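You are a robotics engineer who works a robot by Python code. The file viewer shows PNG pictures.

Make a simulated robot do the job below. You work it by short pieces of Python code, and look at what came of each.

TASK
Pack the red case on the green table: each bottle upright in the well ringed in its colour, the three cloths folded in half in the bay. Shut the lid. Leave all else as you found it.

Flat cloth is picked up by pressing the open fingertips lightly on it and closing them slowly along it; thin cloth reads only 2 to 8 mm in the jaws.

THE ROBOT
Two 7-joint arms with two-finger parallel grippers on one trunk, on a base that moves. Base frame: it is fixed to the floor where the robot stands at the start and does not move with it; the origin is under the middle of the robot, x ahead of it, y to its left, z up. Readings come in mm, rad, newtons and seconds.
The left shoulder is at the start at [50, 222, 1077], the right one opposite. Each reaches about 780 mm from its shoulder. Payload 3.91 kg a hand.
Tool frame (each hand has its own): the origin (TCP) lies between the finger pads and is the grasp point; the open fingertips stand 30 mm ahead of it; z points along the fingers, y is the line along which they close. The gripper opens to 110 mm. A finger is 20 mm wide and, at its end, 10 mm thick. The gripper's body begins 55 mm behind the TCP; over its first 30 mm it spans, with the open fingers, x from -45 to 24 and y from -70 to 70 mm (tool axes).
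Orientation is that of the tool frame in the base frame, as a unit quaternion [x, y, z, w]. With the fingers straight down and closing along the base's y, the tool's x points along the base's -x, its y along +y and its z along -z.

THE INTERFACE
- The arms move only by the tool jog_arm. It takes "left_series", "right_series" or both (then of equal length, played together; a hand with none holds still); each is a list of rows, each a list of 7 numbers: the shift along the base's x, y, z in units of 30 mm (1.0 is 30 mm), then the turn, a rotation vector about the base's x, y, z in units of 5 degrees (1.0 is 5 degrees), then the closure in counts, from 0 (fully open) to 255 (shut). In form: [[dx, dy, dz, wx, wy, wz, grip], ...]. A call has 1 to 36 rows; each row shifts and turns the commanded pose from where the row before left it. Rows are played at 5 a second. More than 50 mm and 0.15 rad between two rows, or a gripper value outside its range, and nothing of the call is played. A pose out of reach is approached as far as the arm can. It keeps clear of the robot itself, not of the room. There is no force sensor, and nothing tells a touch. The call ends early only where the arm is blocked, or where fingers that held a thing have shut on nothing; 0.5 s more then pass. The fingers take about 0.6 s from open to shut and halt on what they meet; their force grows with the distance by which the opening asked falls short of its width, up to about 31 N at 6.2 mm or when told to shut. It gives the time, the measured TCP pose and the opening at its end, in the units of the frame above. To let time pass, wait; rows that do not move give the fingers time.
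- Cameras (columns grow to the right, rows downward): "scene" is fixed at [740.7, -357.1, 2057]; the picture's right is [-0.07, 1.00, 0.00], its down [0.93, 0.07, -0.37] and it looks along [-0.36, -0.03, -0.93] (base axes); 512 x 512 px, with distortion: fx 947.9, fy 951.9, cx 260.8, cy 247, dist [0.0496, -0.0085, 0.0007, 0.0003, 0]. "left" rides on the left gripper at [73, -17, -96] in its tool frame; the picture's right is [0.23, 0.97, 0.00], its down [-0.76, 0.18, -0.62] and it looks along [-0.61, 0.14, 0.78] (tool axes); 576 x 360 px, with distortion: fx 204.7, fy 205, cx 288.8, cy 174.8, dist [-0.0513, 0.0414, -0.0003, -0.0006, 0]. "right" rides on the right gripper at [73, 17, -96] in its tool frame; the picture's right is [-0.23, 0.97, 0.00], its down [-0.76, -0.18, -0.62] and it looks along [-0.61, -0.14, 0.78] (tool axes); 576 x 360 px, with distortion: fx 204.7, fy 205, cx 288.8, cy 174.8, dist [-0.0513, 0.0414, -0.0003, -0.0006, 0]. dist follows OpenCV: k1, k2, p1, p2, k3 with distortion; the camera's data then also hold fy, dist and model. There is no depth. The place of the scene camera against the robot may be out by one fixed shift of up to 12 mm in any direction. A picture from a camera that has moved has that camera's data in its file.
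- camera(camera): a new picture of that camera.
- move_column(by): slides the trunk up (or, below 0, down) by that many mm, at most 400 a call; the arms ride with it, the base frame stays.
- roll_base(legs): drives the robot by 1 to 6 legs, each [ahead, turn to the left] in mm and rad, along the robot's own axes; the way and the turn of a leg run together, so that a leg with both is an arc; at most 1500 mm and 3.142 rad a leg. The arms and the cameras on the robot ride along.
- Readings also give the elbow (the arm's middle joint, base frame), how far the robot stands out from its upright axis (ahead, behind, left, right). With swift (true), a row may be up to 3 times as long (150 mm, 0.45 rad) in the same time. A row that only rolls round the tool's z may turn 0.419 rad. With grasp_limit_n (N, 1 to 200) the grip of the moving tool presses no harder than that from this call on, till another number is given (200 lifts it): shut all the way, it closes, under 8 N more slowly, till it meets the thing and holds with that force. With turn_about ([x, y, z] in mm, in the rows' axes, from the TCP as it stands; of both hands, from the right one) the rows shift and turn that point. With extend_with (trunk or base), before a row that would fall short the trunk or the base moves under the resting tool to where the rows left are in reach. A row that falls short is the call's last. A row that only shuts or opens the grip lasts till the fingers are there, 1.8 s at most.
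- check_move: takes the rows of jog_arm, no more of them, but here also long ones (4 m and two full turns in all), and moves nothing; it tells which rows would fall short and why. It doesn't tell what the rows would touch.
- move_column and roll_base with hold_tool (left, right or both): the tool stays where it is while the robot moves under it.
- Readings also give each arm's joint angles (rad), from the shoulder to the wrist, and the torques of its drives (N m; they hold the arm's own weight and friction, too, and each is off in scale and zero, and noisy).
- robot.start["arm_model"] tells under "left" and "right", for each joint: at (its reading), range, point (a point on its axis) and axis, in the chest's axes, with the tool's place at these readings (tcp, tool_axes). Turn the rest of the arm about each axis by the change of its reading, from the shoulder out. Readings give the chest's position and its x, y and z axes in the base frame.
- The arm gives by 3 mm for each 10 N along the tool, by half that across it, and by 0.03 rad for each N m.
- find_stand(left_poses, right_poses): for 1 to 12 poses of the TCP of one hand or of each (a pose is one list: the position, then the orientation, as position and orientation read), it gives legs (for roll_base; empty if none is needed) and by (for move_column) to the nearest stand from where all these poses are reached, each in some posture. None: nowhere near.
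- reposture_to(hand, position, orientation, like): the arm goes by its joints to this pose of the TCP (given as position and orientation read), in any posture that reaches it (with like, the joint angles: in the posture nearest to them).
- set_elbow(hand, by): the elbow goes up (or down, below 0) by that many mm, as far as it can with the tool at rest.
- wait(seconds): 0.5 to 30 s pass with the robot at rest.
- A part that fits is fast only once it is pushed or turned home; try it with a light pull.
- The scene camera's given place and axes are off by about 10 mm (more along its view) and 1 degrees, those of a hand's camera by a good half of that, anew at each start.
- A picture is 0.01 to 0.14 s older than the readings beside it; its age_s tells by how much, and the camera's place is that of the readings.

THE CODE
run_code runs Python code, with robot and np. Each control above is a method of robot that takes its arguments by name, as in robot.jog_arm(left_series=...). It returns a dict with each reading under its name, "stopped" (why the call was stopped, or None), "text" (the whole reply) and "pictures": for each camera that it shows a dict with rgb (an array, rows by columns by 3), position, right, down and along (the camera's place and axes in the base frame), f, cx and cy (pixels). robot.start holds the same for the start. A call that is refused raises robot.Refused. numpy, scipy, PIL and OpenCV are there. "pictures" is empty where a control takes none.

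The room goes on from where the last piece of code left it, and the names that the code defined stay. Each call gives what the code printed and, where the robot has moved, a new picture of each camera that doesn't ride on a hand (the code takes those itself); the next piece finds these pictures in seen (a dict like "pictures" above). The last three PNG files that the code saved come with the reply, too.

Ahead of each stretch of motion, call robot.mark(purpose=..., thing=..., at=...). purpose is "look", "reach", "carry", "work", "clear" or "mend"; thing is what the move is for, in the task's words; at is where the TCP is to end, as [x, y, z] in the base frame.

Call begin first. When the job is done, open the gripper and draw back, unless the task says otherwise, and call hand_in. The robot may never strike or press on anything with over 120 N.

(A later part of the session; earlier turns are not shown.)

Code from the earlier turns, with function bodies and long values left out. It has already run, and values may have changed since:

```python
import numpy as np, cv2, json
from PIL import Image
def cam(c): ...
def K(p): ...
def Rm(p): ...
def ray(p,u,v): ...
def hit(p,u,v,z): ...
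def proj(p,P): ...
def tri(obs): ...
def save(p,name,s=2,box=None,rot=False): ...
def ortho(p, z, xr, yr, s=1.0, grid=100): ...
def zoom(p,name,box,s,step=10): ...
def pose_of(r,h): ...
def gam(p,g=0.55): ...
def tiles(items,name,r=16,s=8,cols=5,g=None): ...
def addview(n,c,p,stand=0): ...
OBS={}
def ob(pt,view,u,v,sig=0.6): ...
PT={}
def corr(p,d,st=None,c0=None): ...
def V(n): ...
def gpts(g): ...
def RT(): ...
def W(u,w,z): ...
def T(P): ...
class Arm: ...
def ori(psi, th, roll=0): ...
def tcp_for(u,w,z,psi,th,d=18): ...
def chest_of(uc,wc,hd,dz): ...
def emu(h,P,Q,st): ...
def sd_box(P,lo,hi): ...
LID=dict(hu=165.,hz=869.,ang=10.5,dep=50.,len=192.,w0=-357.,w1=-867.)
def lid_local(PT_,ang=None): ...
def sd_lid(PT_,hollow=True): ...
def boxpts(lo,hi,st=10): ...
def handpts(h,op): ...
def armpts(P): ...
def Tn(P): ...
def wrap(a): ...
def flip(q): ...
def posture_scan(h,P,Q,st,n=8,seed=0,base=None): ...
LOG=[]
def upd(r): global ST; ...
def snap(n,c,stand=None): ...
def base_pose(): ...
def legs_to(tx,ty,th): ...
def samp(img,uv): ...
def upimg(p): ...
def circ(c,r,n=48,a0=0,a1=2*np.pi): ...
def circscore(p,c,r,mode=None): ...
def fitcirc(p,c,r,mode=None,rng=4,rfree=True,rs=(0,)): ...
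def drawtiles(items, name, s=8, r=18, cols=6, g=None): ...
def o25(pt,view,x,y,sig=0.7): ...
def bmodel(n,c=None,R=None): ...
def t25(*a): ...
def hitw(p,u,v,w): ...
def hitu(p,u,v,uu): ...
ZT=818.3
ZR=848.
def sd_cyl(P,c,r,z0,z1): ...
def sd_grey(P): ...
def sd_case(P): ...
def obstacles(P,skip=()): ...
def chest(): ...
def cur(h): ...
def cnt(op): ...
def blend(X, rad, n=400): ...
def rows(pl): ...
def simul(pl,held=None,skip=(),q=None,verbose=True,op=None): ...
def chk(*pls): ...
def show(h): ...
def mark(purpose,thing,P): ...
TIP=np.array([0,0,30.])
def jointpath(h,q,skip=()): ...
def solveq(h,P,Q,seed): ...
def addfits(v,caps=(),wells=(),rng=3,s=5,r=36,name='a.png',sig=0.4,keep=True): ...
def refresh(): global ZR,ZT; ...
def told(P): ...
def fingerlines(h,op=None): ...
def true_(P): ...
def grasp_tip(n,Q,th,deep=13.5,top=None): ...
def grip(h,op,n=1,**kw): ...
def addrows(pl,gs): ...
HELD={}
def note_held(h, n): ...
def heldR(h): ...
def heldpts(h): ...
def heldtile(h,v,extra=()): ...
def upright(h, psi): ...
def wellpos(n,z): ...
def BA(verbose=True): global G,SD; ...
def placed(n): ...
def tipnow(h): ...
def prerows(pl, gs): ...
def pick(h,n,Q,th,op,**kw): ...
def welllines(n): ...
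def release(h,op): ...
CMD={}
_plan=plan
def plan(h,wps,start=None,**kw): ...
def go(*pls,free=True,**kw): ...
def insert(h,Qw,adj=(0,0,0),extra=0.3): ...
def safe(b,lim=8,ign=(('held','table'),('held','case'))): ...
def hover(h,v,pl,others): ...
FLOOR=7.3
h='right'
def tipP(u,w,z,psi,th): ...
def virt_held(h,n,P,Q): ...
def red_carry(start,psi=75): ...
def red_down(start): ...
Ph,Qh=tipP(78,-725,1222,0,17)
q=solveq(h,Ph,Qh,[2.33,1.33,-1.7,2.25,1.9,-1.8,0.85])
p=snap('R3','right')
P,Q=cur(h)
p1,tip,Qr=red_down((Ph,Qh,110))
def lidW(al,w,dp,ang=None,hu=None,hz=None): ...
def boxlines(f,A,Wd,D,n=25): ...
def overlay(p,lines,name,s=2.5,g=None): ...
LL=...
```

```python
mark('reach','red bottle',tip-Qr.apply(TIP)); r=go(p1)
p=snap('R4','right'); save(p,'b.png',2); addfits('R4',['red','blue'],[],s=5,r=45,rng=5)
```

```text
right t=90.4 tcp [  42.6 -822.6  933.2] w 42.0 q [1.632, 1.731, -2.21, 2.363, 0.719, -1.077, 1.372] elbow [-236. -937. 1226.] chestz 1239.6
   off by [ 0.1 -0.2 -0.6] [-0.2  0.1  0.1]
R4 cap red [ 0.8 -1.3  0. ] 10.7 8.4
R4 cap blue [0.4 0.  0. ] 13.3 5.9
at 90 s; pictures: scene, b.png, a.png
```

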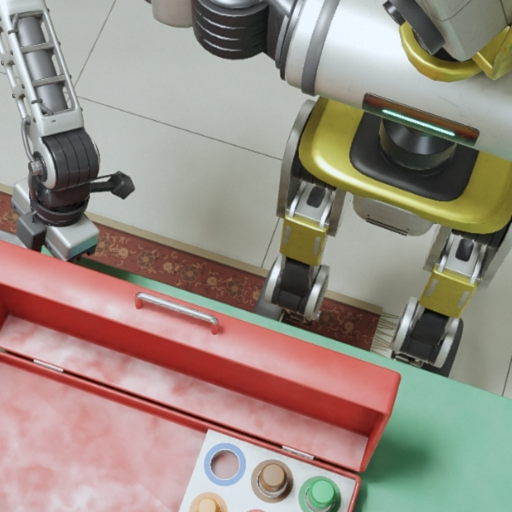

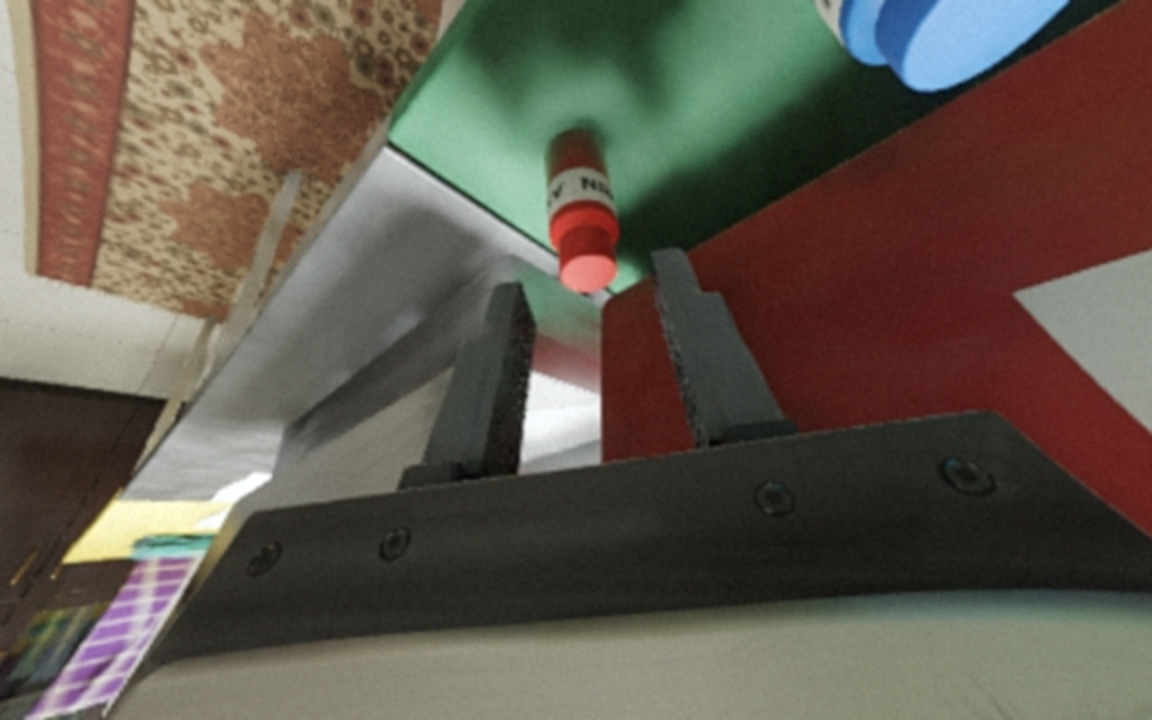

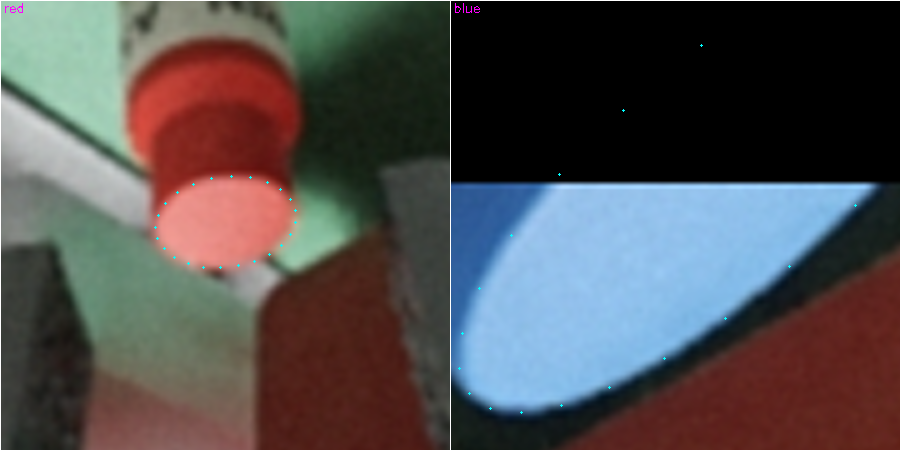

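```python
OBS[('blue','R4')]=(*OBS[('blue','R4')][:2],1.5)
ob('tcR','R4',193.3,71.8,1.0)
BA(); refresh(); print(T(PT['red']),T(PT['blue']))
print('camera in scene',proj(V('S0'),V('R4')['position']))
qprev=LOG[-2]['right_joint angles']
for NULL in(0.01,0.02,0.04):
    simul(p1,q=qprev,verbose=False); print(NULL,np.round(p1['q'],2).tolist())
tip=grasp_tip('red',Qr,22)
for NULL in(0,0.02,0.04):
    p2=plan(h,[(tip,Qr,40)],off=TIP); simul(p2,skip=('red',),verbose=False)
    virt_held(h,'red',p2['P'][-1],Qr); p3,Qw=red_carry((p2['P'][-1],Qr,0)); simul(p3,q=p2['q'],skip=('red',),held=heldpts(h),op=22)
    print(p3['els'][::3].round().tolist())
NULL=0
```

```text
cost 98.9 n 423 left [0.42, -0.05, -0.02] [ 4.7 -4.6  1.8] right [-1.05, 0.21, -0.07] [-4.6 -2.2  4.9]
Z {'floor': 0.0, 'table': 820.2, 'rack': 848.5, 'cloth': 820.1, 'topS': 884.2, 'topL': 895.7, 'topM': 890.1} st {0: [0.0, 0.0, 0.0], 1: [0.1, 0.6, 0.5]}
  resid brown R2 [-0.6  2.2]
[  60.2 -832.5  890.3] [  53.9 -720.5  895.8]
camera in scene [[109.1 194.4]]
0.01 [1.65, 1.74, -2.22, 2.36, 0.72, -1.08, 1.37]
0.02 [1.43, 1.72, -2.02, 2.36, 0.72, -1.05, 1.4]
0.04 [1.15, 1.7, -1.77, 2.36, 0.72, -1.02, 1.44]
 right rows 26 ikerr 0.4 margin (0.11, 4, 7) q [1.42, 0.44, -1.73, 1.45, 1.6, -0.97, -0.38] elbow [  77.9 -763.5 1193.2]
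   ['held-table:-0@0', 'held-case:10@26', 'body-lid:14@5', 'body-grey:23@0', 'fing-brown:29@26']
[[-214.0, -940.0, 1226.0], [-250.0, -934.0, 1225.0], [-239.0, -936.0, 1226.0], [-202.0, -941.0, 1240.0], [-135.0, -933.0, 1280.0], [-52.0, -897.0, 1310.0], [24.0, -839.0, 1306.0], [68.0, -788.0, 1265.0], [78.0, -768.0, 1209.0]]
 right rows 26 ikerr 0.0 margin (0.11, 4, 7) q [1.21, 0.44, -1.43, 1.45, 1.4, -1.16, -0.39] elbow [  65.1 -763.3 1145.2]
   ['held-table:-0@0', 'held-case:10@26', 'body-lid:14@5', 'arm-grey:15@16', 'arm-lid:18@26', 'body-grey:23@0', 'fing-brown:29@26']
[[-211.0, -940.0, 1230.0], [-242.0, -936.0, 1240.0], [-237.0, -937.0, 1243.0], [-204.0, -940.0, 1246.0], [-123.0, -932.0, 1262.0], [-32.0, -893.0, 1273.0], [38.0, -832.0, 1261.0], [71.0, -784.0, 1217.0], [69.0, -767.0, 1161.0]]
 right rows 26 ikerr 0.0 margin (0.08, 6, 12) q [1.18, 0.43, -1.38, 1.45, 1.36, -1.19, -0.4] elbow [  62.2 -761.7 1135.9]
   ['held-table:-0@0', 'arm-grey:1@15', 'held-case:10@26', 'arm-lid:12@26', 'body-lid:14@5', 'body-grey:23@0', 'fing-brown:29@26']
[[-209.0, -940.0, 1233.0], [-238.0, -937.0, 1249.0], [-235.0, -937.0, 1254.0], [-205.0, -940.0, 1250.0], [-114.0, -931.0, 1250.0], [-23.0, -888.0, 1257.0], [42.0, -829.0, 1249.0], [71.0, -782.0, 1208.0], [67.0, -766.0, 1153.0]]
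at 90 s; pictures: none, as the robot has not moved
```

```python
NULL=0.012
pick(h,'red',Qr,22,38)
snap('R5','right'); drawtiles([heldtile(h,'R5',fingerlines(h))],'a.png',s=7,r=55,cols=1,g=0.7)
H=HELD[h]; P,Q=cur(h); f0=P+Q.apply(H['foot']); Qw=upright(h,75); w=wellpos('red',ZR+10)
def allclear(b): return {k:round(v[0]) for k,v in b.items() if k in(('arm','grey'),('arm','lid'),('held','lid'),('body','lid'),('body','grey'))}
for z1,z2,th1,u1 in((1060,1135,10,70),(1090,1175,20,80),(1090,1175,28,110),(1080,1150,22,110)):
  for NULL in(0.01,0.02):
    pl=plan(h,[(f0+RT().apply([-12,6,30]),Q,None,20),(W(8,-790,915),ori(-10,5),None,30),(W(8,-780,z1),ori(10,4),None,50),(W(u1,-730,z2),ori(35,th1),None,60),(W(230,-560,z2-25),upright(h,65),None,70),(np.array([*w[:2],990]),Qw,None,60),(w,Qw)],off=H['foot'],vmax=46)
    b=simul(pl,held=heldpts(h),skip=('red',),op=22); print('    ',allclear(b))
NULL=0.012
```

```text
tip [  61.4 -834.   880.5]
 right rows 3 ikerr 0.0 margin (0.15, 4, 0) q [1.51, 1.65, -2.18, 2.28, 0.67, -0.99, 1.45] elbow [-212.6 -939.7 1228.5]
   ['body-lid:14@3', 'body-grey:23@3', 'fing-lid:28@3']
 right t=92.3 tcp [  51.6 -827.7  908.3] w 20.4 q [1.592, 1.649, -2.255, 2.279, 0.665, -0.995, 1.442] elbow [-212.4 -939.9 1227. ] chestz 1239.7
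   off by [-0.1  0.7 -0. ] [-0.2  0.1  0.1]
 foot in tool [23.7 -0.2 85.4]
 right rows 25 ikerr 0.0 margin (0.1, 4, 7) q [1.3, 0.45, -1.55, 1.45, 1.48, -1.08, -0.38] elbow [  70.5 -765.5 1164.6]
   ['held-table:-0@0', 'held-case:10@25', 'body-lid:14@5', 'body-grey:23@0', 'arm-grey:28@17', 'fing-brown:28@25', 'arm-lid:30@25']
     {('body', 'lid'): 14, ('body', 'grey'): 23, ('arm', 'lid'): 30, ('arm', 'grey'): 28, ('held', 'lid'): 39}
 right rows 25 ikerr 0.0 margin (0.1, 4, 7) q [1.24, 0.44, -1.47, 1.45, 1.42, -1.14, -0.39] elbow [  66.4 -764.4 1150.3]
   ['held-table:-0@0', 'held-case:10@25', 'body-lid:14@5', 'arm-grey:15@16', 'arm-lid:21@25', 'body-grey:23@0', 'fing-brown:28@25']
     {('body', 'lid'): 14, ('body', 'grey'): 23, ('arm', 'lid'): 21, ('arm', 'grey'): 15, ('held', 'lid'): 39}
 right rows 27 ikerr 0.0 margin (0.1, 4, 7) q [1.29, 0.45, -1.55, 1.45, 1.48, -1.08, -0.38] elbow [  70.4 -765.4 1164.1]
   ['held-table:-0@0', 'held-case:10@27', 'body-lid:14@5', 'body-grey:23@0', 'fing-brown:28@27', 'arm-lid:30@27']
     {('body', 'lid'): 14, ('body', 'grey'): 23, ('arm', 'lid'): 30, ('arm', 'grey'): 40, ('held', 'lid'): 39}
 right rows 27 ikerr 0.0 margin (0.1, 4, 7) q [1.23, 0.44, -1.46, 1.45, 1.42, -1.14, -0.39] elbow [  66.3 -764.4 1149.8]
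   ['held-table:-0@0', 'held-case:10@27', 'body-lid:14@5', 'arm-lid:21@27', 'body-grey:23@0', 'arm-grey:27@17', 'fing-brown:28@27']
     {('body', 'lid'): 14, ('body', 'grey'): 23, ('arm', 'lid'): 21, ('arm', 'grey'): 27, ('held', 'lid'): 39}
 right rows 27 ikerr 0.0 margin (0.1, 4, 7) q [1.3, 0.45, -1.57, 1.45, 1.49, -1.07, -0.38] elbow [  71.  -765.5 1166.7]
   ['held-table:-0@0', 'held-case:10@27', 'body-lid:14@5', 'body-grey:23@0', 'fing-brown:28@27']
     {('body', 'lid'): 14, ('body', 'grey'): 23, ('arm', 'lid'): 31, ('arm', 'grey'): 41, ('held', 'lid'): 39}
 right rows 27 ikerr 0.0 margin (0.1, 4, 7) q [1.24, 0.44, -1.47, 1.45, 1.42, -1.13, -0.39] elbow [  66.7 -764.5 1151.1]
   ['held-table:-0@0', 'held-case:10@27', 'body-lid:14@5', 'arm-lid:21@27', 'body-grey:23@0', 'arm-grey:26@17', 'fing-brown:28@27']
     {('body', 'lid'): 14, ('body', 'grey'): 23, ('arm', 'lid'): 21, ('arm', 'grey'): 26, ('held', 'lid'): 39}
 right rows 26 ikerr 0.0 margin (0.1, 4, 7) q [1.3, 0.45, -1.57, 1.45, 1.48, -1.07, -0.38] elbow [  71.  -765.5 1166.5]
   ['held-table:-0@0', 'held-case:10@26', 'body-lid:14@5', 'body-grey:23@0', 'fing-brown:28@26']
     {('body', 'lid'): 14, ('body', 'grey'): 23, ('arm', 'lid'): 31, ('arm', 'grey'): 31, ('held', 'lid'): 39}
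 right rows 26 ikerr 0.0 margin (0.1, 4, 7) q [1.24, 0.44, -1.47, 1.45, 1.42, -1.13, -0.39] elbow [  66.7 -764.5 1151.1]
   ['held-table:-0@0', 'held-case:10@26', 'body-lid:14@5', 'arm-grey:18@17', 'arm-lid:21@26', 'body-grey:23@0', 'fing-brown:28@26']
     {('body', 'lid'): 14, ('body', 'grey'): 23, ('arm', 'lid'): 21, ('arm', 'grey'): 18, ('held', 'lid'): 39}
at 92 s; pictures: scene, a.png
```

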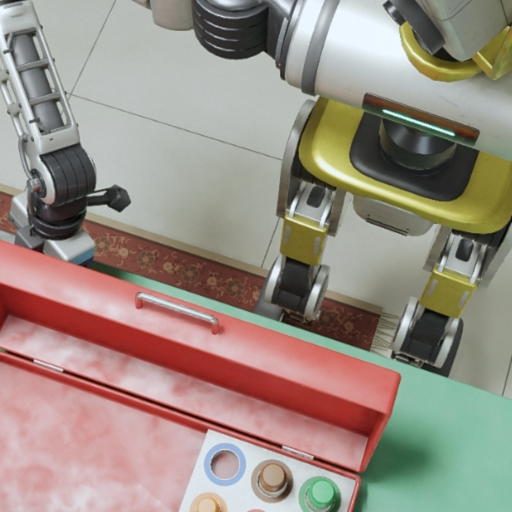

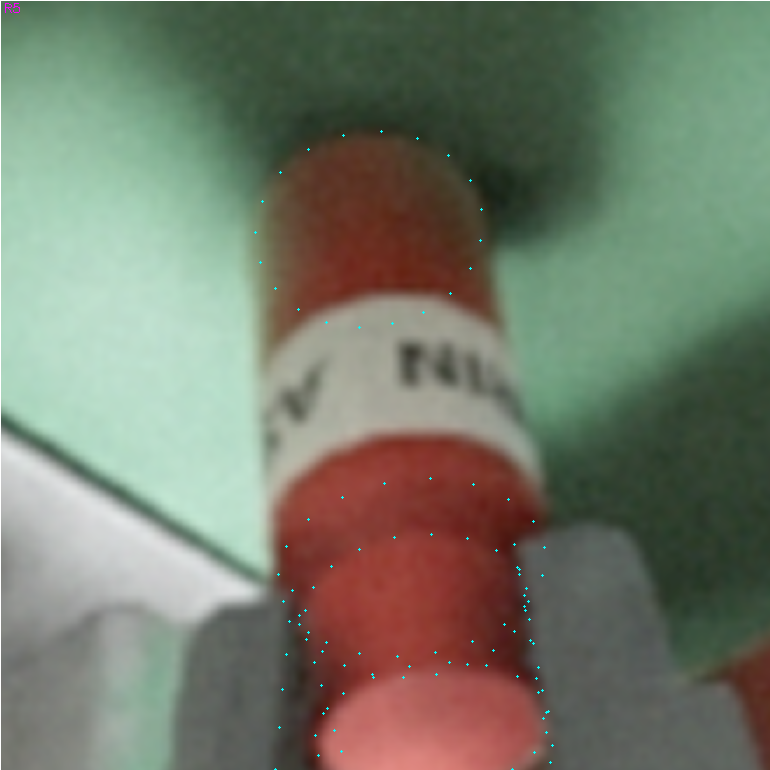

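```python
pl=plan(h,[(f0+RT().apply([-12,6,30]),Q,None,20),(W(8,-790,915),ori(-10,5),None,30),(W(8,-780,1090),ori(10,4),None,50),(W(85,-730,1178),ori(35,21),None,60),(W(235,-550,1140),upright(h,65),None,70),(np.array([*w[:2],985]),Qw)],off=H['foot'],vmax=46)
b=simul(pl,held=heldpts(h),skip=('red',),op=22); t=chk(pl)
if safe(b,10) and 'every row' in t:
    mark('carry','red bottle',wellpos('red',ZT+FLOOR)-Qw.apply(H['foot'])); r=go(pl)
    p=snap('R6','right'); save(p,'b.png',2); addfits('R6',[],['blue','yellow','red'],s=5,r=40,rng=2)
```

```text
right rows 25 ikerr 0.0 margin (0.1, 4, 7) q [1.5, 0.47, -1.44, 1.53, 1.62, -1.3, -0.31] elbow [  77.1 -772.8 1222.5]
   ['held-table:-0@0', 'body-lid:14@5', 'body-grey:23@0']
  check: every row is in reach
 right t=97.7 tcp [ 266.6 -472.3 1072.6] w 20.4 q [1.567, 0.471, -1.534, 1.527, 1.684, -1.243, -0.316] elbow [  77.  -773.2 1239. ] chestz 1239.1
   off by [ 0.7  0.1 -0.5] [-0.   0.3 -0.3]
R6 well blue [-1.4 -2.5  0. ] 26.8 0.0
R6 well yellow [2. 3. 0.] 18.7 1.2
R6 well red [0.8 0.8 0. ] 23.5 8.1
at 98 s; pictures: scene, b.png, a.png
```

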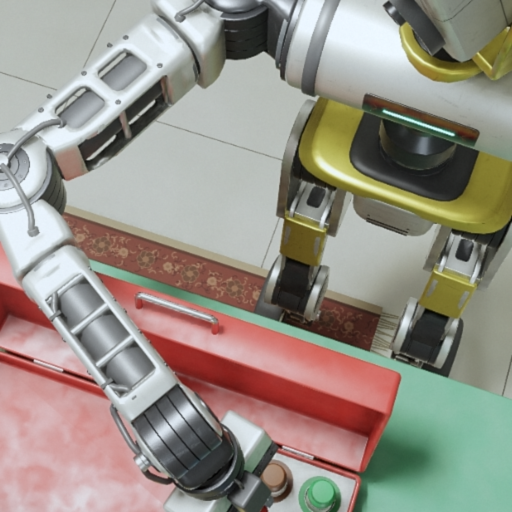

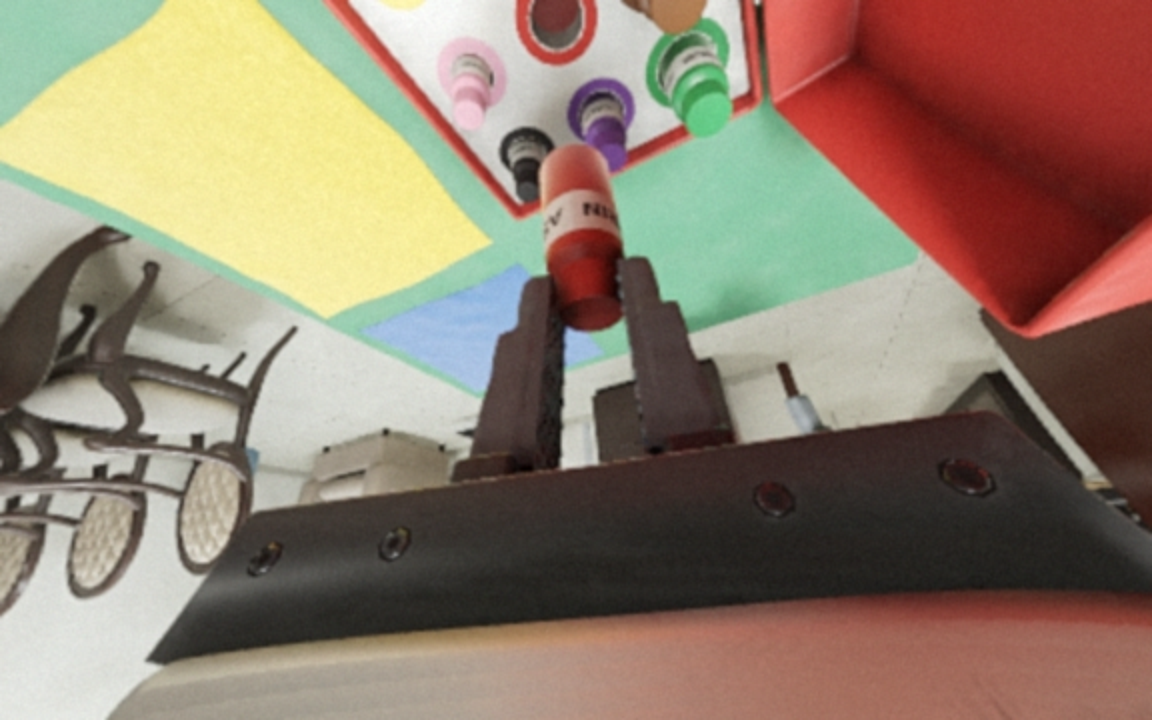

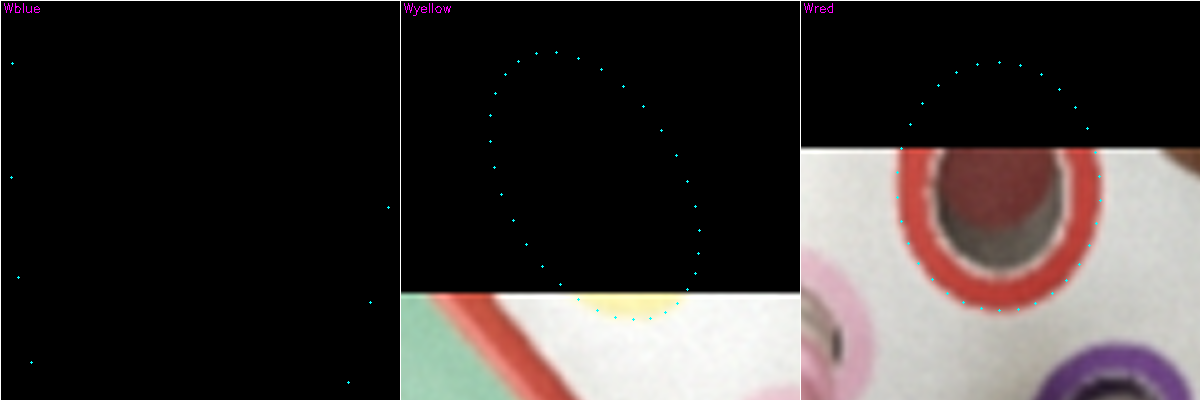

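```python
del OBS[('Wblue','R6')],OBS[('Wyellow','R6')]
NULL=0.012
pf=plan(h,[(wellpos('red',ZT+FLOOR),Qw)],off=H['foot'],vmax=20); b=simul(pf,skip=('red',),op=37); print(allclear(b))
pl=plan(h,[(wellpos('red',ZR+10),Qw)],off=H['foot'])
if b[('arm','lid')][0]>18: hover(h,'R7',pl,[])
```

```text
right rows 9 ikerr 0.0 margin (0.76, 6, 0) q [1.25, 0.43, -1.59, 1.4, 1.46, -1.02, -0.41] elbow [  69.1 -760.2 1151.9]
   ['fing-brown:13@9', 'arm-lid:13@9', 'fing-pink:24@9']
{('body', 'lid'): 63, ('body', 'grey'): 310, ('arm', 'lid'): 13, ('arm', 'grey'): 88}
at 98 s; pictures: none, as the robot has not moved
```

```python
hover(h,'R7',pl,[])
pf=plan(h,[(wellpos('red',ZT+FLOOR),Qw)],off=H['foot'],vmax=20); b=simul(pf,skip=('red',),op=37); print(allclear(b))
```

```text
right t=99.2 tcp [ 266.2 -472.3  946.2] w 20.4 q [1.368, 0.44, -1.663, 1.449, 1.55, -1.014, -0.372] elbow [  75.6 -764.2 1182. ] chestz 1239.6
   off by [ 0.3  0.1 -0.3] [-0.   0.3 -0.3]
R7 well red [0.7 0.5 0. ] 23.8 9.8
foot - well [-0.1 -0.1  9.6]
 right rows 3 ikerr 0.0 margin (0.83, 2, 3) q [1.29, 0.42, -1.64, 1.4, 1.5, -0.99, -0.41] elbow [  71.9 -759.8 1160.7]
   ['fing-brown:13@3', 'arm-lid:18@3', 'fing-pink:24@3']
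{('body', 'lid'): 63, ('body', 'grey'): 310, ('arm', 'lid'): 18, ('arm', 'grey'): 93}
at 99 s; pictures: scene, b.png, c.png, a.png
```

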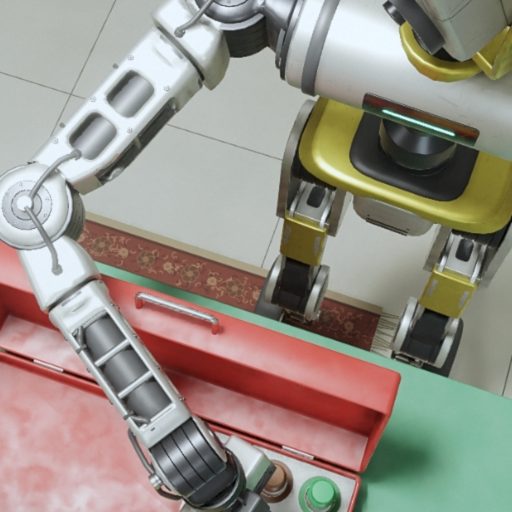

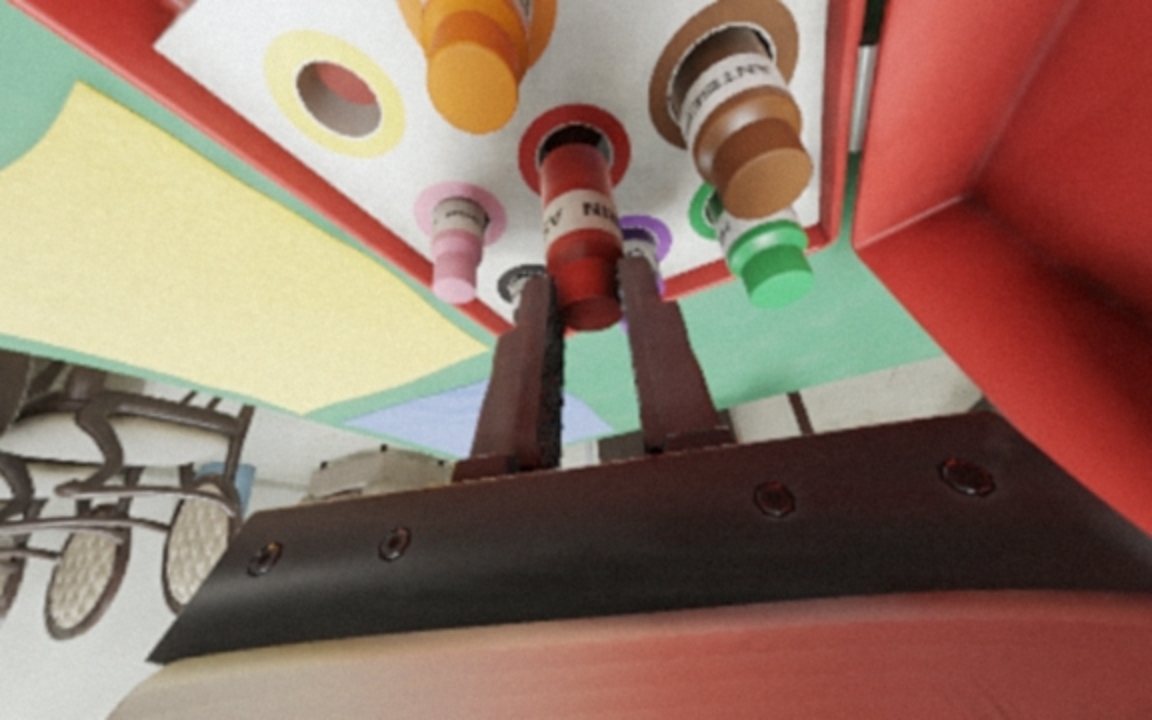

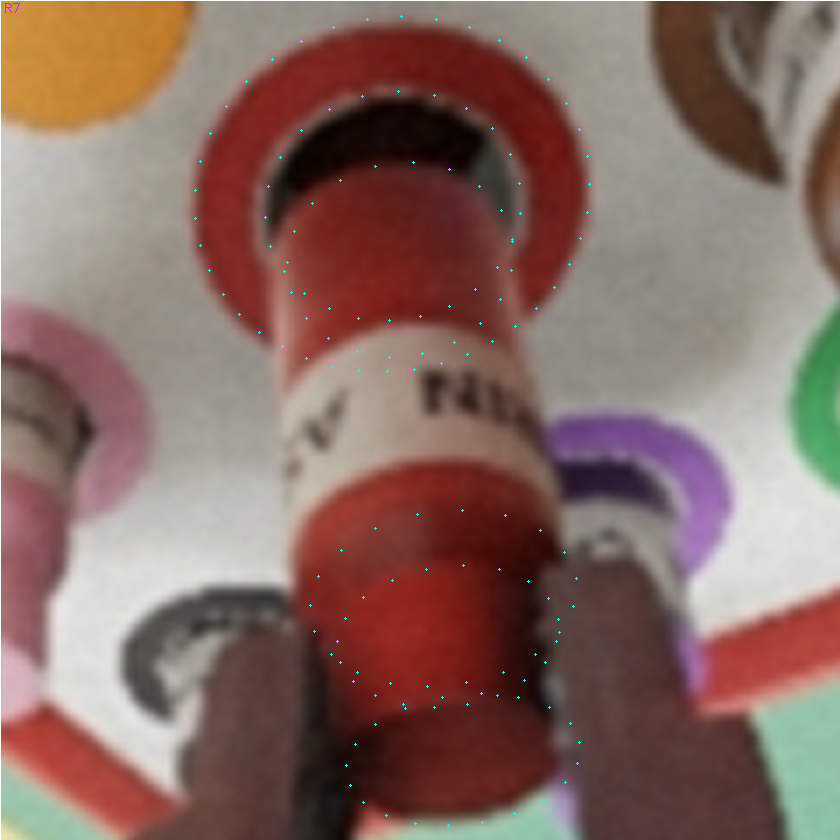

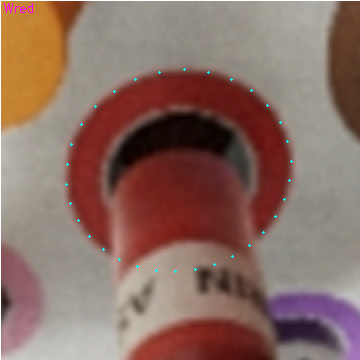

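```python
addfits('R7',[],['yellow'],rng=2); BA(False); refresh()
dz=insert(h,Qw,adj=(-0.3,0.2,0))
if dz<2.5: release(h,36)
t0=tipnow(h); P,Q=cur(h)
for psi,th in((0,15),(0,12),(10,15),(-10,15)):
    Q_=ori(psi,th); tip=grasp_tip('blue',Q_,th); f,b=handpts(h,44); P_=tip-Q_.apply(TIP); print(psi,th,round(sd_lid(Tn(P_+Q_.apply(np.vstack([f,b])))).min()))
Qb=ori(0,13); tip=grasp_tip('blue',Qb,13)
for NULL in (0.008,0.02):
  for wdn in(-780,-760):
    pl=plan(h,[(t0+RT().apply([5,-5,110]),Q,36,60),(W(235,-560,1180),ori(60,22),44,80),(W(85,-735,1230),ori(30,20),44,70),(W(24,wdn,1130),ori(5,5),44,50),(W(26,wdn+15,985),ori(0,2),44,40),(tip-Qb.apply([0,0,28]),Qb,44)],off=TIP,vmax=46)
    b=simul(pl); print('    ',allclear(b))
NULL=0.01
chk(pl)
```

```text
R7 well yellow [0.8 0.3 0. ] 21.5 5.7
 right t=100.7 tcp [ 266.2 -471.7  916.4] w 20.4 q [1.311, 0.419, -1.674, 1.396, 1.524, -0.974, -0.41] elbow [  74.  -758.4 1166. ] chestz 1239.6
   off by [0.5 0.3 0.4] [-0.1  0.2  0.1]
 right t=101.4 tcp [ 265.9 -471.7  916.3] w 36.4 q [1.311, 0.424, -1.674, 1.407, 1.515, -0.965, -0.405] elbow [  73.3 -759.6 1166. ] chestz 1239.6
0 15 17
0 12 12
10 15 14
-10 15 14
 right rows 24 ikerr 0.0 margin (0.05, 4, 22) q [1.3, 1.49, -1.84, 2.46, 0.92, -1.14, 1.07] elbow [-164.  -939.  1222.7]
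   ['fing-red:6@0', 'body-lid:12@22', 'fing-brown:13@0', 'fing-blue:18@24', 'arm-lid:20@0', 'fing-pink:25@0']
     {('body', 'lid'): 12, ('body', 'grey'): 60, ('arm', 'lid'): 20, ('arm', 'grey'): 34}
 right rows 24 ikerr 0.0 margin (0.04, 4, 22) q [1.29, 1.49, -1.83, 2.46, 0.92, -1.14, 1.07] elbow [-164.1 -939.  1222.5]
   ['fing-red:6@0', 'body-lid:11@22', 'fing-brown:13@0', 'fing-blue:18@24', 'arm-lid:20@0', 'fing-pink:25@0']
     {('body', 'lid'): 11, ('body', 'grey'): 78, ('arm', 'lid'): 20, ('arm', 'grey'): 34}
 right rows 24 ikerr 0.0 margin (0.05, 4, 22) q [1.16, 1.49, -1.69, 2.46, 0.92, -1.15, 1.06] elbow [-165.8 -939.  1219.6]
   ['fing-red:6@0', 'body-lid:12@22', 'fing-brown:13@0', 'fing-blue:18@24', 'arm-lid:19@0', 'fing-pink:25@0', 'arm-grey:26@9']
     {('body', 'lid'): 12, ('body', 'grey'): 60, ('arm', 'lid'): 19, ('arm', 'grey'): 26}
 right rows 24 ikerr 0.0 margin (0.04, 4, 22) q [1.15, 1.49, -1.68, 2.46, 0.92, -1.15, 1.06] elbow [-165.9 -939.  1219.5]
   ['fing-red:6@0', 'body-lid:11@22', 'fing-brown:13@0', 'fing-blue:18@24', 'arm-lid:19@0', 'fing-pink:25@0', 'arm-grey:26@9']
     {('body', 'lid'): 11, ('body', 'grey'): 78, ('arm', 'lid'): 19, ('arm', 'grey'): 26}
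  check: every row is in reach
at 101 s; pictures: scene, a.png
```

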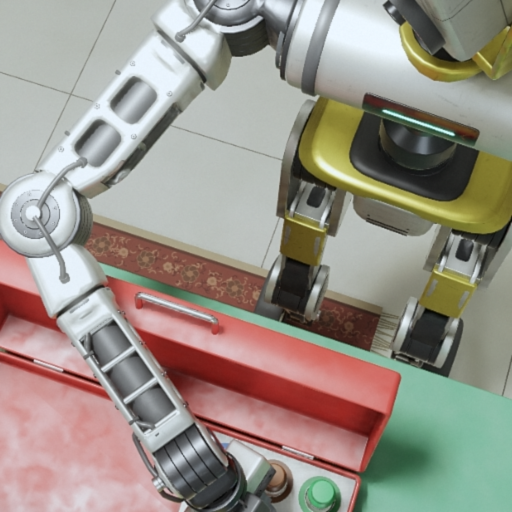

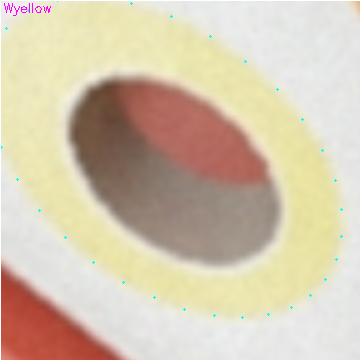

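```python
pl=plan(h,[(t0+RT().apply([3,-3,100]),Q,44)],off=TIP,vmax=46)
pl['g'][:3]=36
mark('clear','red bottle',pl['P'][-1]); r=go(pl)
mark('reach','blue bottle',tip-Qb.apply(TIP))
r=upd(robot.set_elbow(hand='right',by=75)); show(h); print(r['text'][:200])
for NULL in (0.008,0.02):
    pl=plan(h,[(W(235,-560,1170),ori(60,22),44,80),(W(85,-735,1215),ori(30,20),44,70),(W(22,-775,1120),ori(5,5),44,50),(W(24,-760,985),ori(0,2),44,40),(tip-Qb.apply([0,0,28]),Qb,44)],off=TIP,vmax=46)
    b=simul(pl); print('    ',allclear(b))
NULL=0.01
t=chk(pl)
```

```text
right t=102.8 tcp [ 269.  -475.2 1017.1] w 44.4 q [1.478, 0.475, -1.593, 1.513, 1.616, -1.134, -0.351] elbow [  76.  -773.4 1214. ] chestz 1240.1
   off by [ 0.1 -0.5  0.8] [-0.1 -0.  -0.1]
 right t=103.9 tcp [ 268.7 -474.1 1016.8] w 44.4 q [1.784, 0.403, -2.039, 1.513, 1.963, -0.845, -0.424] elbow [  80.5 -755.6 1291. ] chestz 1239.8
t: 103.9
left_position: [677.4, -89.7, 1049.4]
left_orientation: [0.572, 0.81, -0.075, 0.107]
left_gripper_width: 78.0
left_joint angles: [1.974, 1.052, -2.103, 1.868, 1.759, -1.089, -0.188]
left_join
 right rows 22 ikerr 0.0 margin (0.05, 4, 20) q [1.71, 1.47, -2.27, 2.46, 0.92, -1.11, 1.1] elbow [-157.6 -938.6 1233.7]
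   ['body-lid:12@20', 'fing-blue:18@22']
     {('body', 'lid'): 12, ('body', 'grey'): 65, ('arm', 'lid'): 67, ('arm', 'grey'): 50}
 right rows 22 ikerr 0.0 margin (0.05, 4, 20) q [1.38, 1.48, -1.92, 2.46, 0.92, -1.14, 1.07] elbow [-163.  -938.9 1224.7]
   ['body-lid:12@20', 'fing-blue:18@22']
     {('body', 'lid'): 12, ('body', 'grey'): 65, ('arm', 'lid'): 67, ('arm', 'grey'): 51}
  check: every row is in reach
at 104 s; pictures: scene
```

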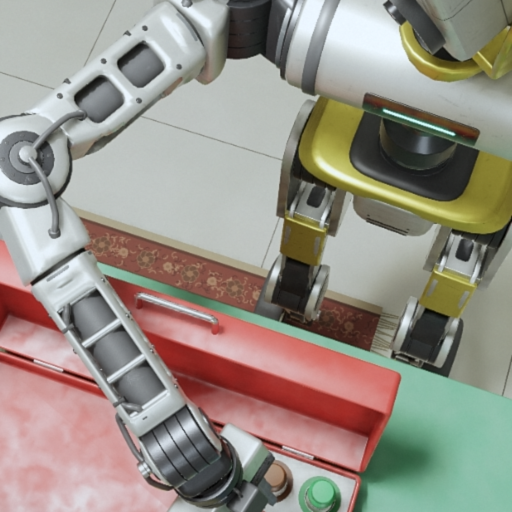

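```python
pl=plan(h,[(W(235,-560,1170),ori(60,22),44,80),(W(85,-735,1215),ori(30,20),44,70),(W(20,-785,1120),ori(5,5),44,50),(W(21,-768,975),ori(0,2),44,35),(tip-Qb.apply([0,0,26]),Qb,44)],off=TIP,vmax=46,vfin=(130,24))
b=simul(pl); t=chk(pl)
if safe(b,11) and 'every row' in t:
    r=go(pl); p=snap('R8','right'); save(p,'b.png',2); addfits('R8',['blue','yellow'],[],s=5,r=45,rng=3)
```

```text
right rows 24 ikerr 0.0 margin (0.06, 4, 23) q [1.61, 1.47, -2.17, 2.45, 0.91, -1.11, 1.09] elbow [-158.  -938.6 1230.4]
   ['body-lid:14@21', 'fing-blue:16@24']
  check: every row is in reach
 right t=109.2 tcp [  42.3 -720.8  939.6] w 44.4 q [1.604, 1.471, -2.161, 2.452, 0.913, -1.11, 1.091] elbow [-158.8 -938.8 1230. ] chestz 1239.5
   off by [-0.   0.3  0.3] [ 0.2 -0.1  0.2]
R8 cap blue [ 1.1 -0.7  0. ] 13.2 8.4
R8 cap yellow [0.5 1.6 0. ] 8.6 5.9
at 109 s; pictures: scene, b.png, a.png
```

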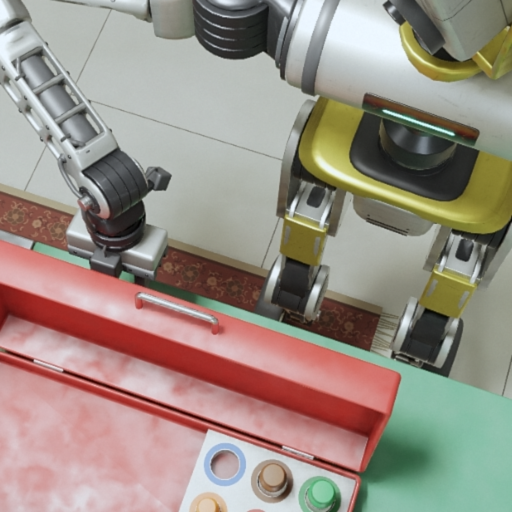

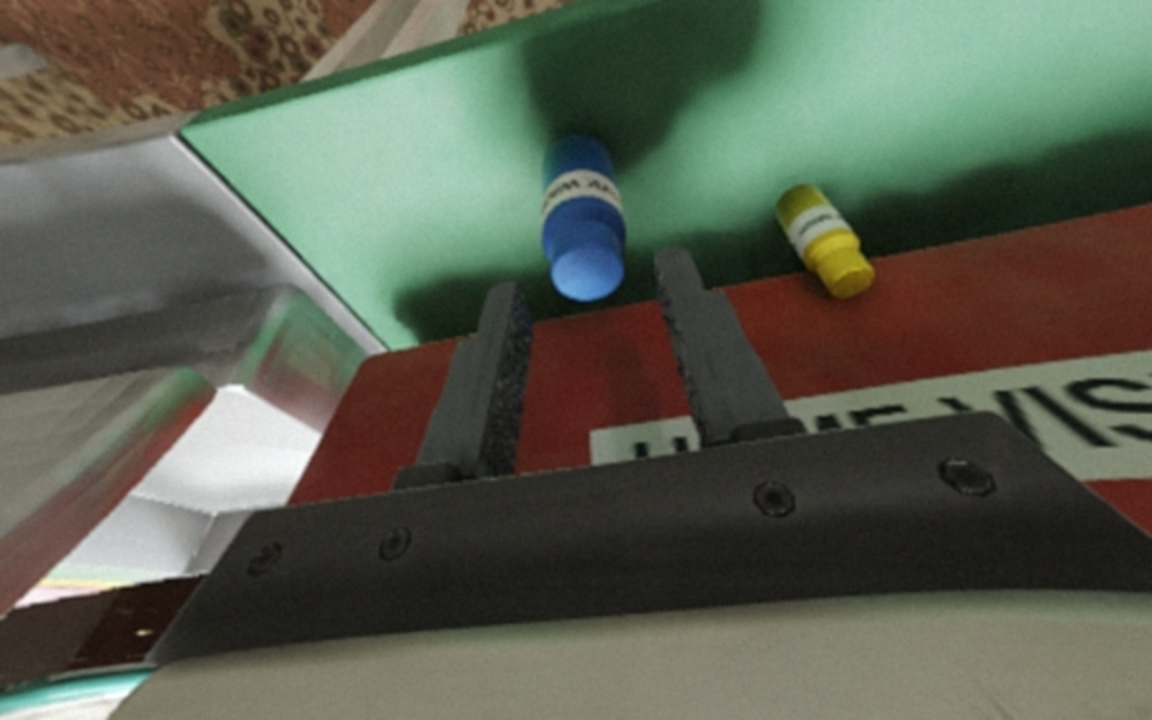

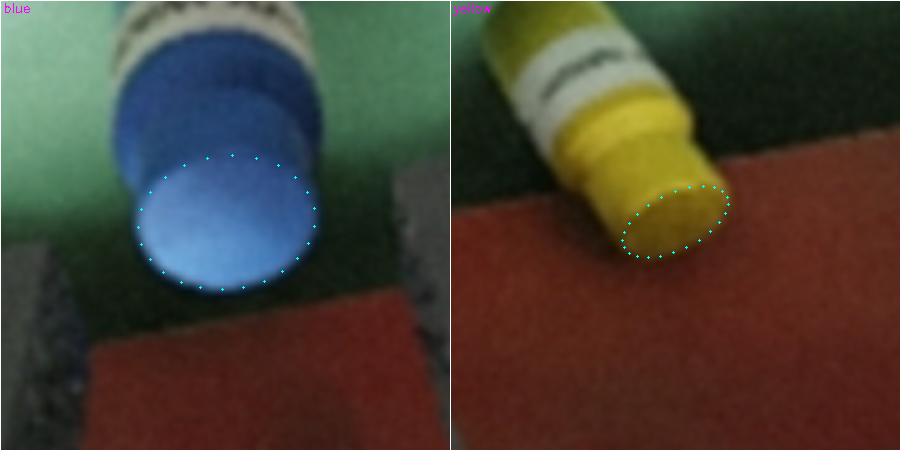

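```python
BA(False); refresh(); print(T(PT['blue']),T(PT['yellow']),ZT,ZR)
pick(h,'blue',Qb,13,42)
H=HELD[h]; P,Q=cur(h); f0=P+Q.apply(H['foot']); Qw=upright(h,108); w=wellpos('blue',ZR+10)
for NULL in(0.02,0.01):
    pl=plan(h,[(f0+RT().apply([-10,-3,18]),Q,None,12),(W(6,-765,900),ori(0,2),None,30),(W(8,-785,1085),ori(10,4),None,50),(W(85,-740,1168),ori(40,16),None,60),(W(240,-580,1120),upright(h,90),None,70),(W(222,-530,960),Qw,None,60),(np.array([*w[:2],890]),Qw,None,20),(w,Qw)],off=H['foot'],vmax=46)
    b=simul(pl,held=heldpts(h),skip=('blue',),op=27); print(allclear(b))
    pf=_plan(h,[(wellpos('blue',ZT+FLOOR),Qw)],off=H['foot'],start=(pl['P'][-1],pl['Q'][-1],0)); simul(pf,q=pl['q'],skip=('blue',),op=42)
t=chk(pl)
```

```text
[  53.5 -720.6  896.5] [  99.9 -609.2  884.7] 820.1613229723486 848.6446287274939
tip [  55.1 -721.5  885.2]
 right rows 3 ikerr 0.0 margin (0.06, 4, 0) q [1.48, 1.41, -2.12, 2.38, 0.84, -1.05, 1.14] elbow [-142.4 -936.3 1223.3]
   ['body-lid:13@3']
 right t=110.8 tcp [  49.1 -721.8  914.7] w 25.2 q [1.541, 1.408, -2.183, 2.382, 0.845, -1.04, 1.136] elbow [-140.9 -936.  1226. ] chestz 1239.5
   off by [ 0.7 -0.3  0.3] [ 0.2 -0.1  0.2]
 foot in tool [16.7 -0.1 93.2]
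 right rows 26 ikerr 0.0 margin (0.06, 4, 2) q [1.29, 0.58, -1.52, 1.63, 1.51, -1.34, -0.91] elbow [  51.5 -801.6 1169. ]
   ['held-table:-0@0', 'held-case:10@26', 'body-lid:13@0', 'held-lid:25@25']
{('body', 'lid'): 13, ('body', 'grey'): 56, ('arm', 'lid'): 35, ('arm', 'grey'): 32, ('held', 'lid'): 25}
 right rows 3 ikerr 0.0 margin (0.67, 6, 0) q [1.22, 0.57, -1.52, 1.59, 1.46, -1.3, -0.94] elbow [  48.6 -797.2 1151.4]
   ['arm-lid:14@3', 'fing-orange:18@3', 'fing-lid:23@3', 'body-lid:24@0', 'fing-case:24@3']
 right rows 26 ikerr 0.0 margin (0.06, 4, 2) q [1.35, 0.58, -1.6, 1.63, 1.56, -1.29, -0.91] elbow [  54.6 -801.9 1181.4]
   ['held-table:-0@0', 'held-case:10@26', 'body-lid:13@0', 'held-lid:25@25']
{('body', 'lid'): 13, ('body', 'grey'): 56, ('arm', 'lid'): 41, ('arm', 'grey'): 44, ('held', 'lid'): 25}
 right rows 3 ikerr 0.0 margin (0.71, 6, 0) q [1.28, 0.57, -1.6, 1.59, 1.51, -1.25, -0.93] elbow [  52.8 -797.5 1164.1]
   ['fing-orange:18@3', 'arm-lid:20@3', 'fing-lid:23@3', 'body-lid:24@0', 'fing-case:24@3']
  check: every row is in reach
at 111 s; pictures: scene
```

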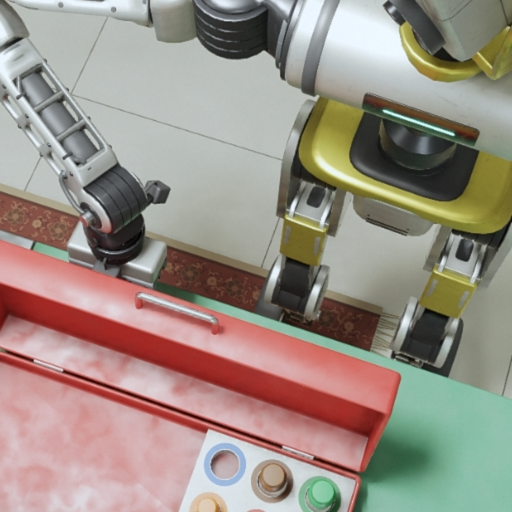

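```python
hover(h,'R9',pl,[])
pf=plan(h,[(wellpos('blue',ZT+FLOOR),Qw)],off=H['foot'],vmax=20); b=simul(pf,skip=('blue',),op=41); print(allclear(b))
```

```text
right t=116.4 tcp [ 209.1 -529.9  953.2] w 25.2 q [1.426, 0.578, -1.705, 1.628, 1.618, -1.222, -0.908] elbow [  58.7 -800.9 1200. ] chestz 1239.7
   off by [0.1 0.1 0. ] [-0.1  0.  -0.1]
R9 well blue [-0.2  0.2  0. ] 26.8 9.7
foot - well [ 0.1  0.  10. ]
 right rows 3 ikerr 0.0 margin (0.78, 6, 0) q [1.35, 0.56, -1.7, 1.59, 1.56, -1.19, -0.93] elbow [  57.6 -796.5 1179.9]
   ['fing-orange:19@3', 'fing-lid:24@3', 'body-lid:24@0', 'fing-case:24@3', 'arm-lid:27@3']
{('body', 'lid'): 24, ('body', 'grey'): 264, ('arm', 'lid'): 27, ('arm', 'grey'): 55}
at 116 s; pictures: scene, b.png, c.png, a.png
```

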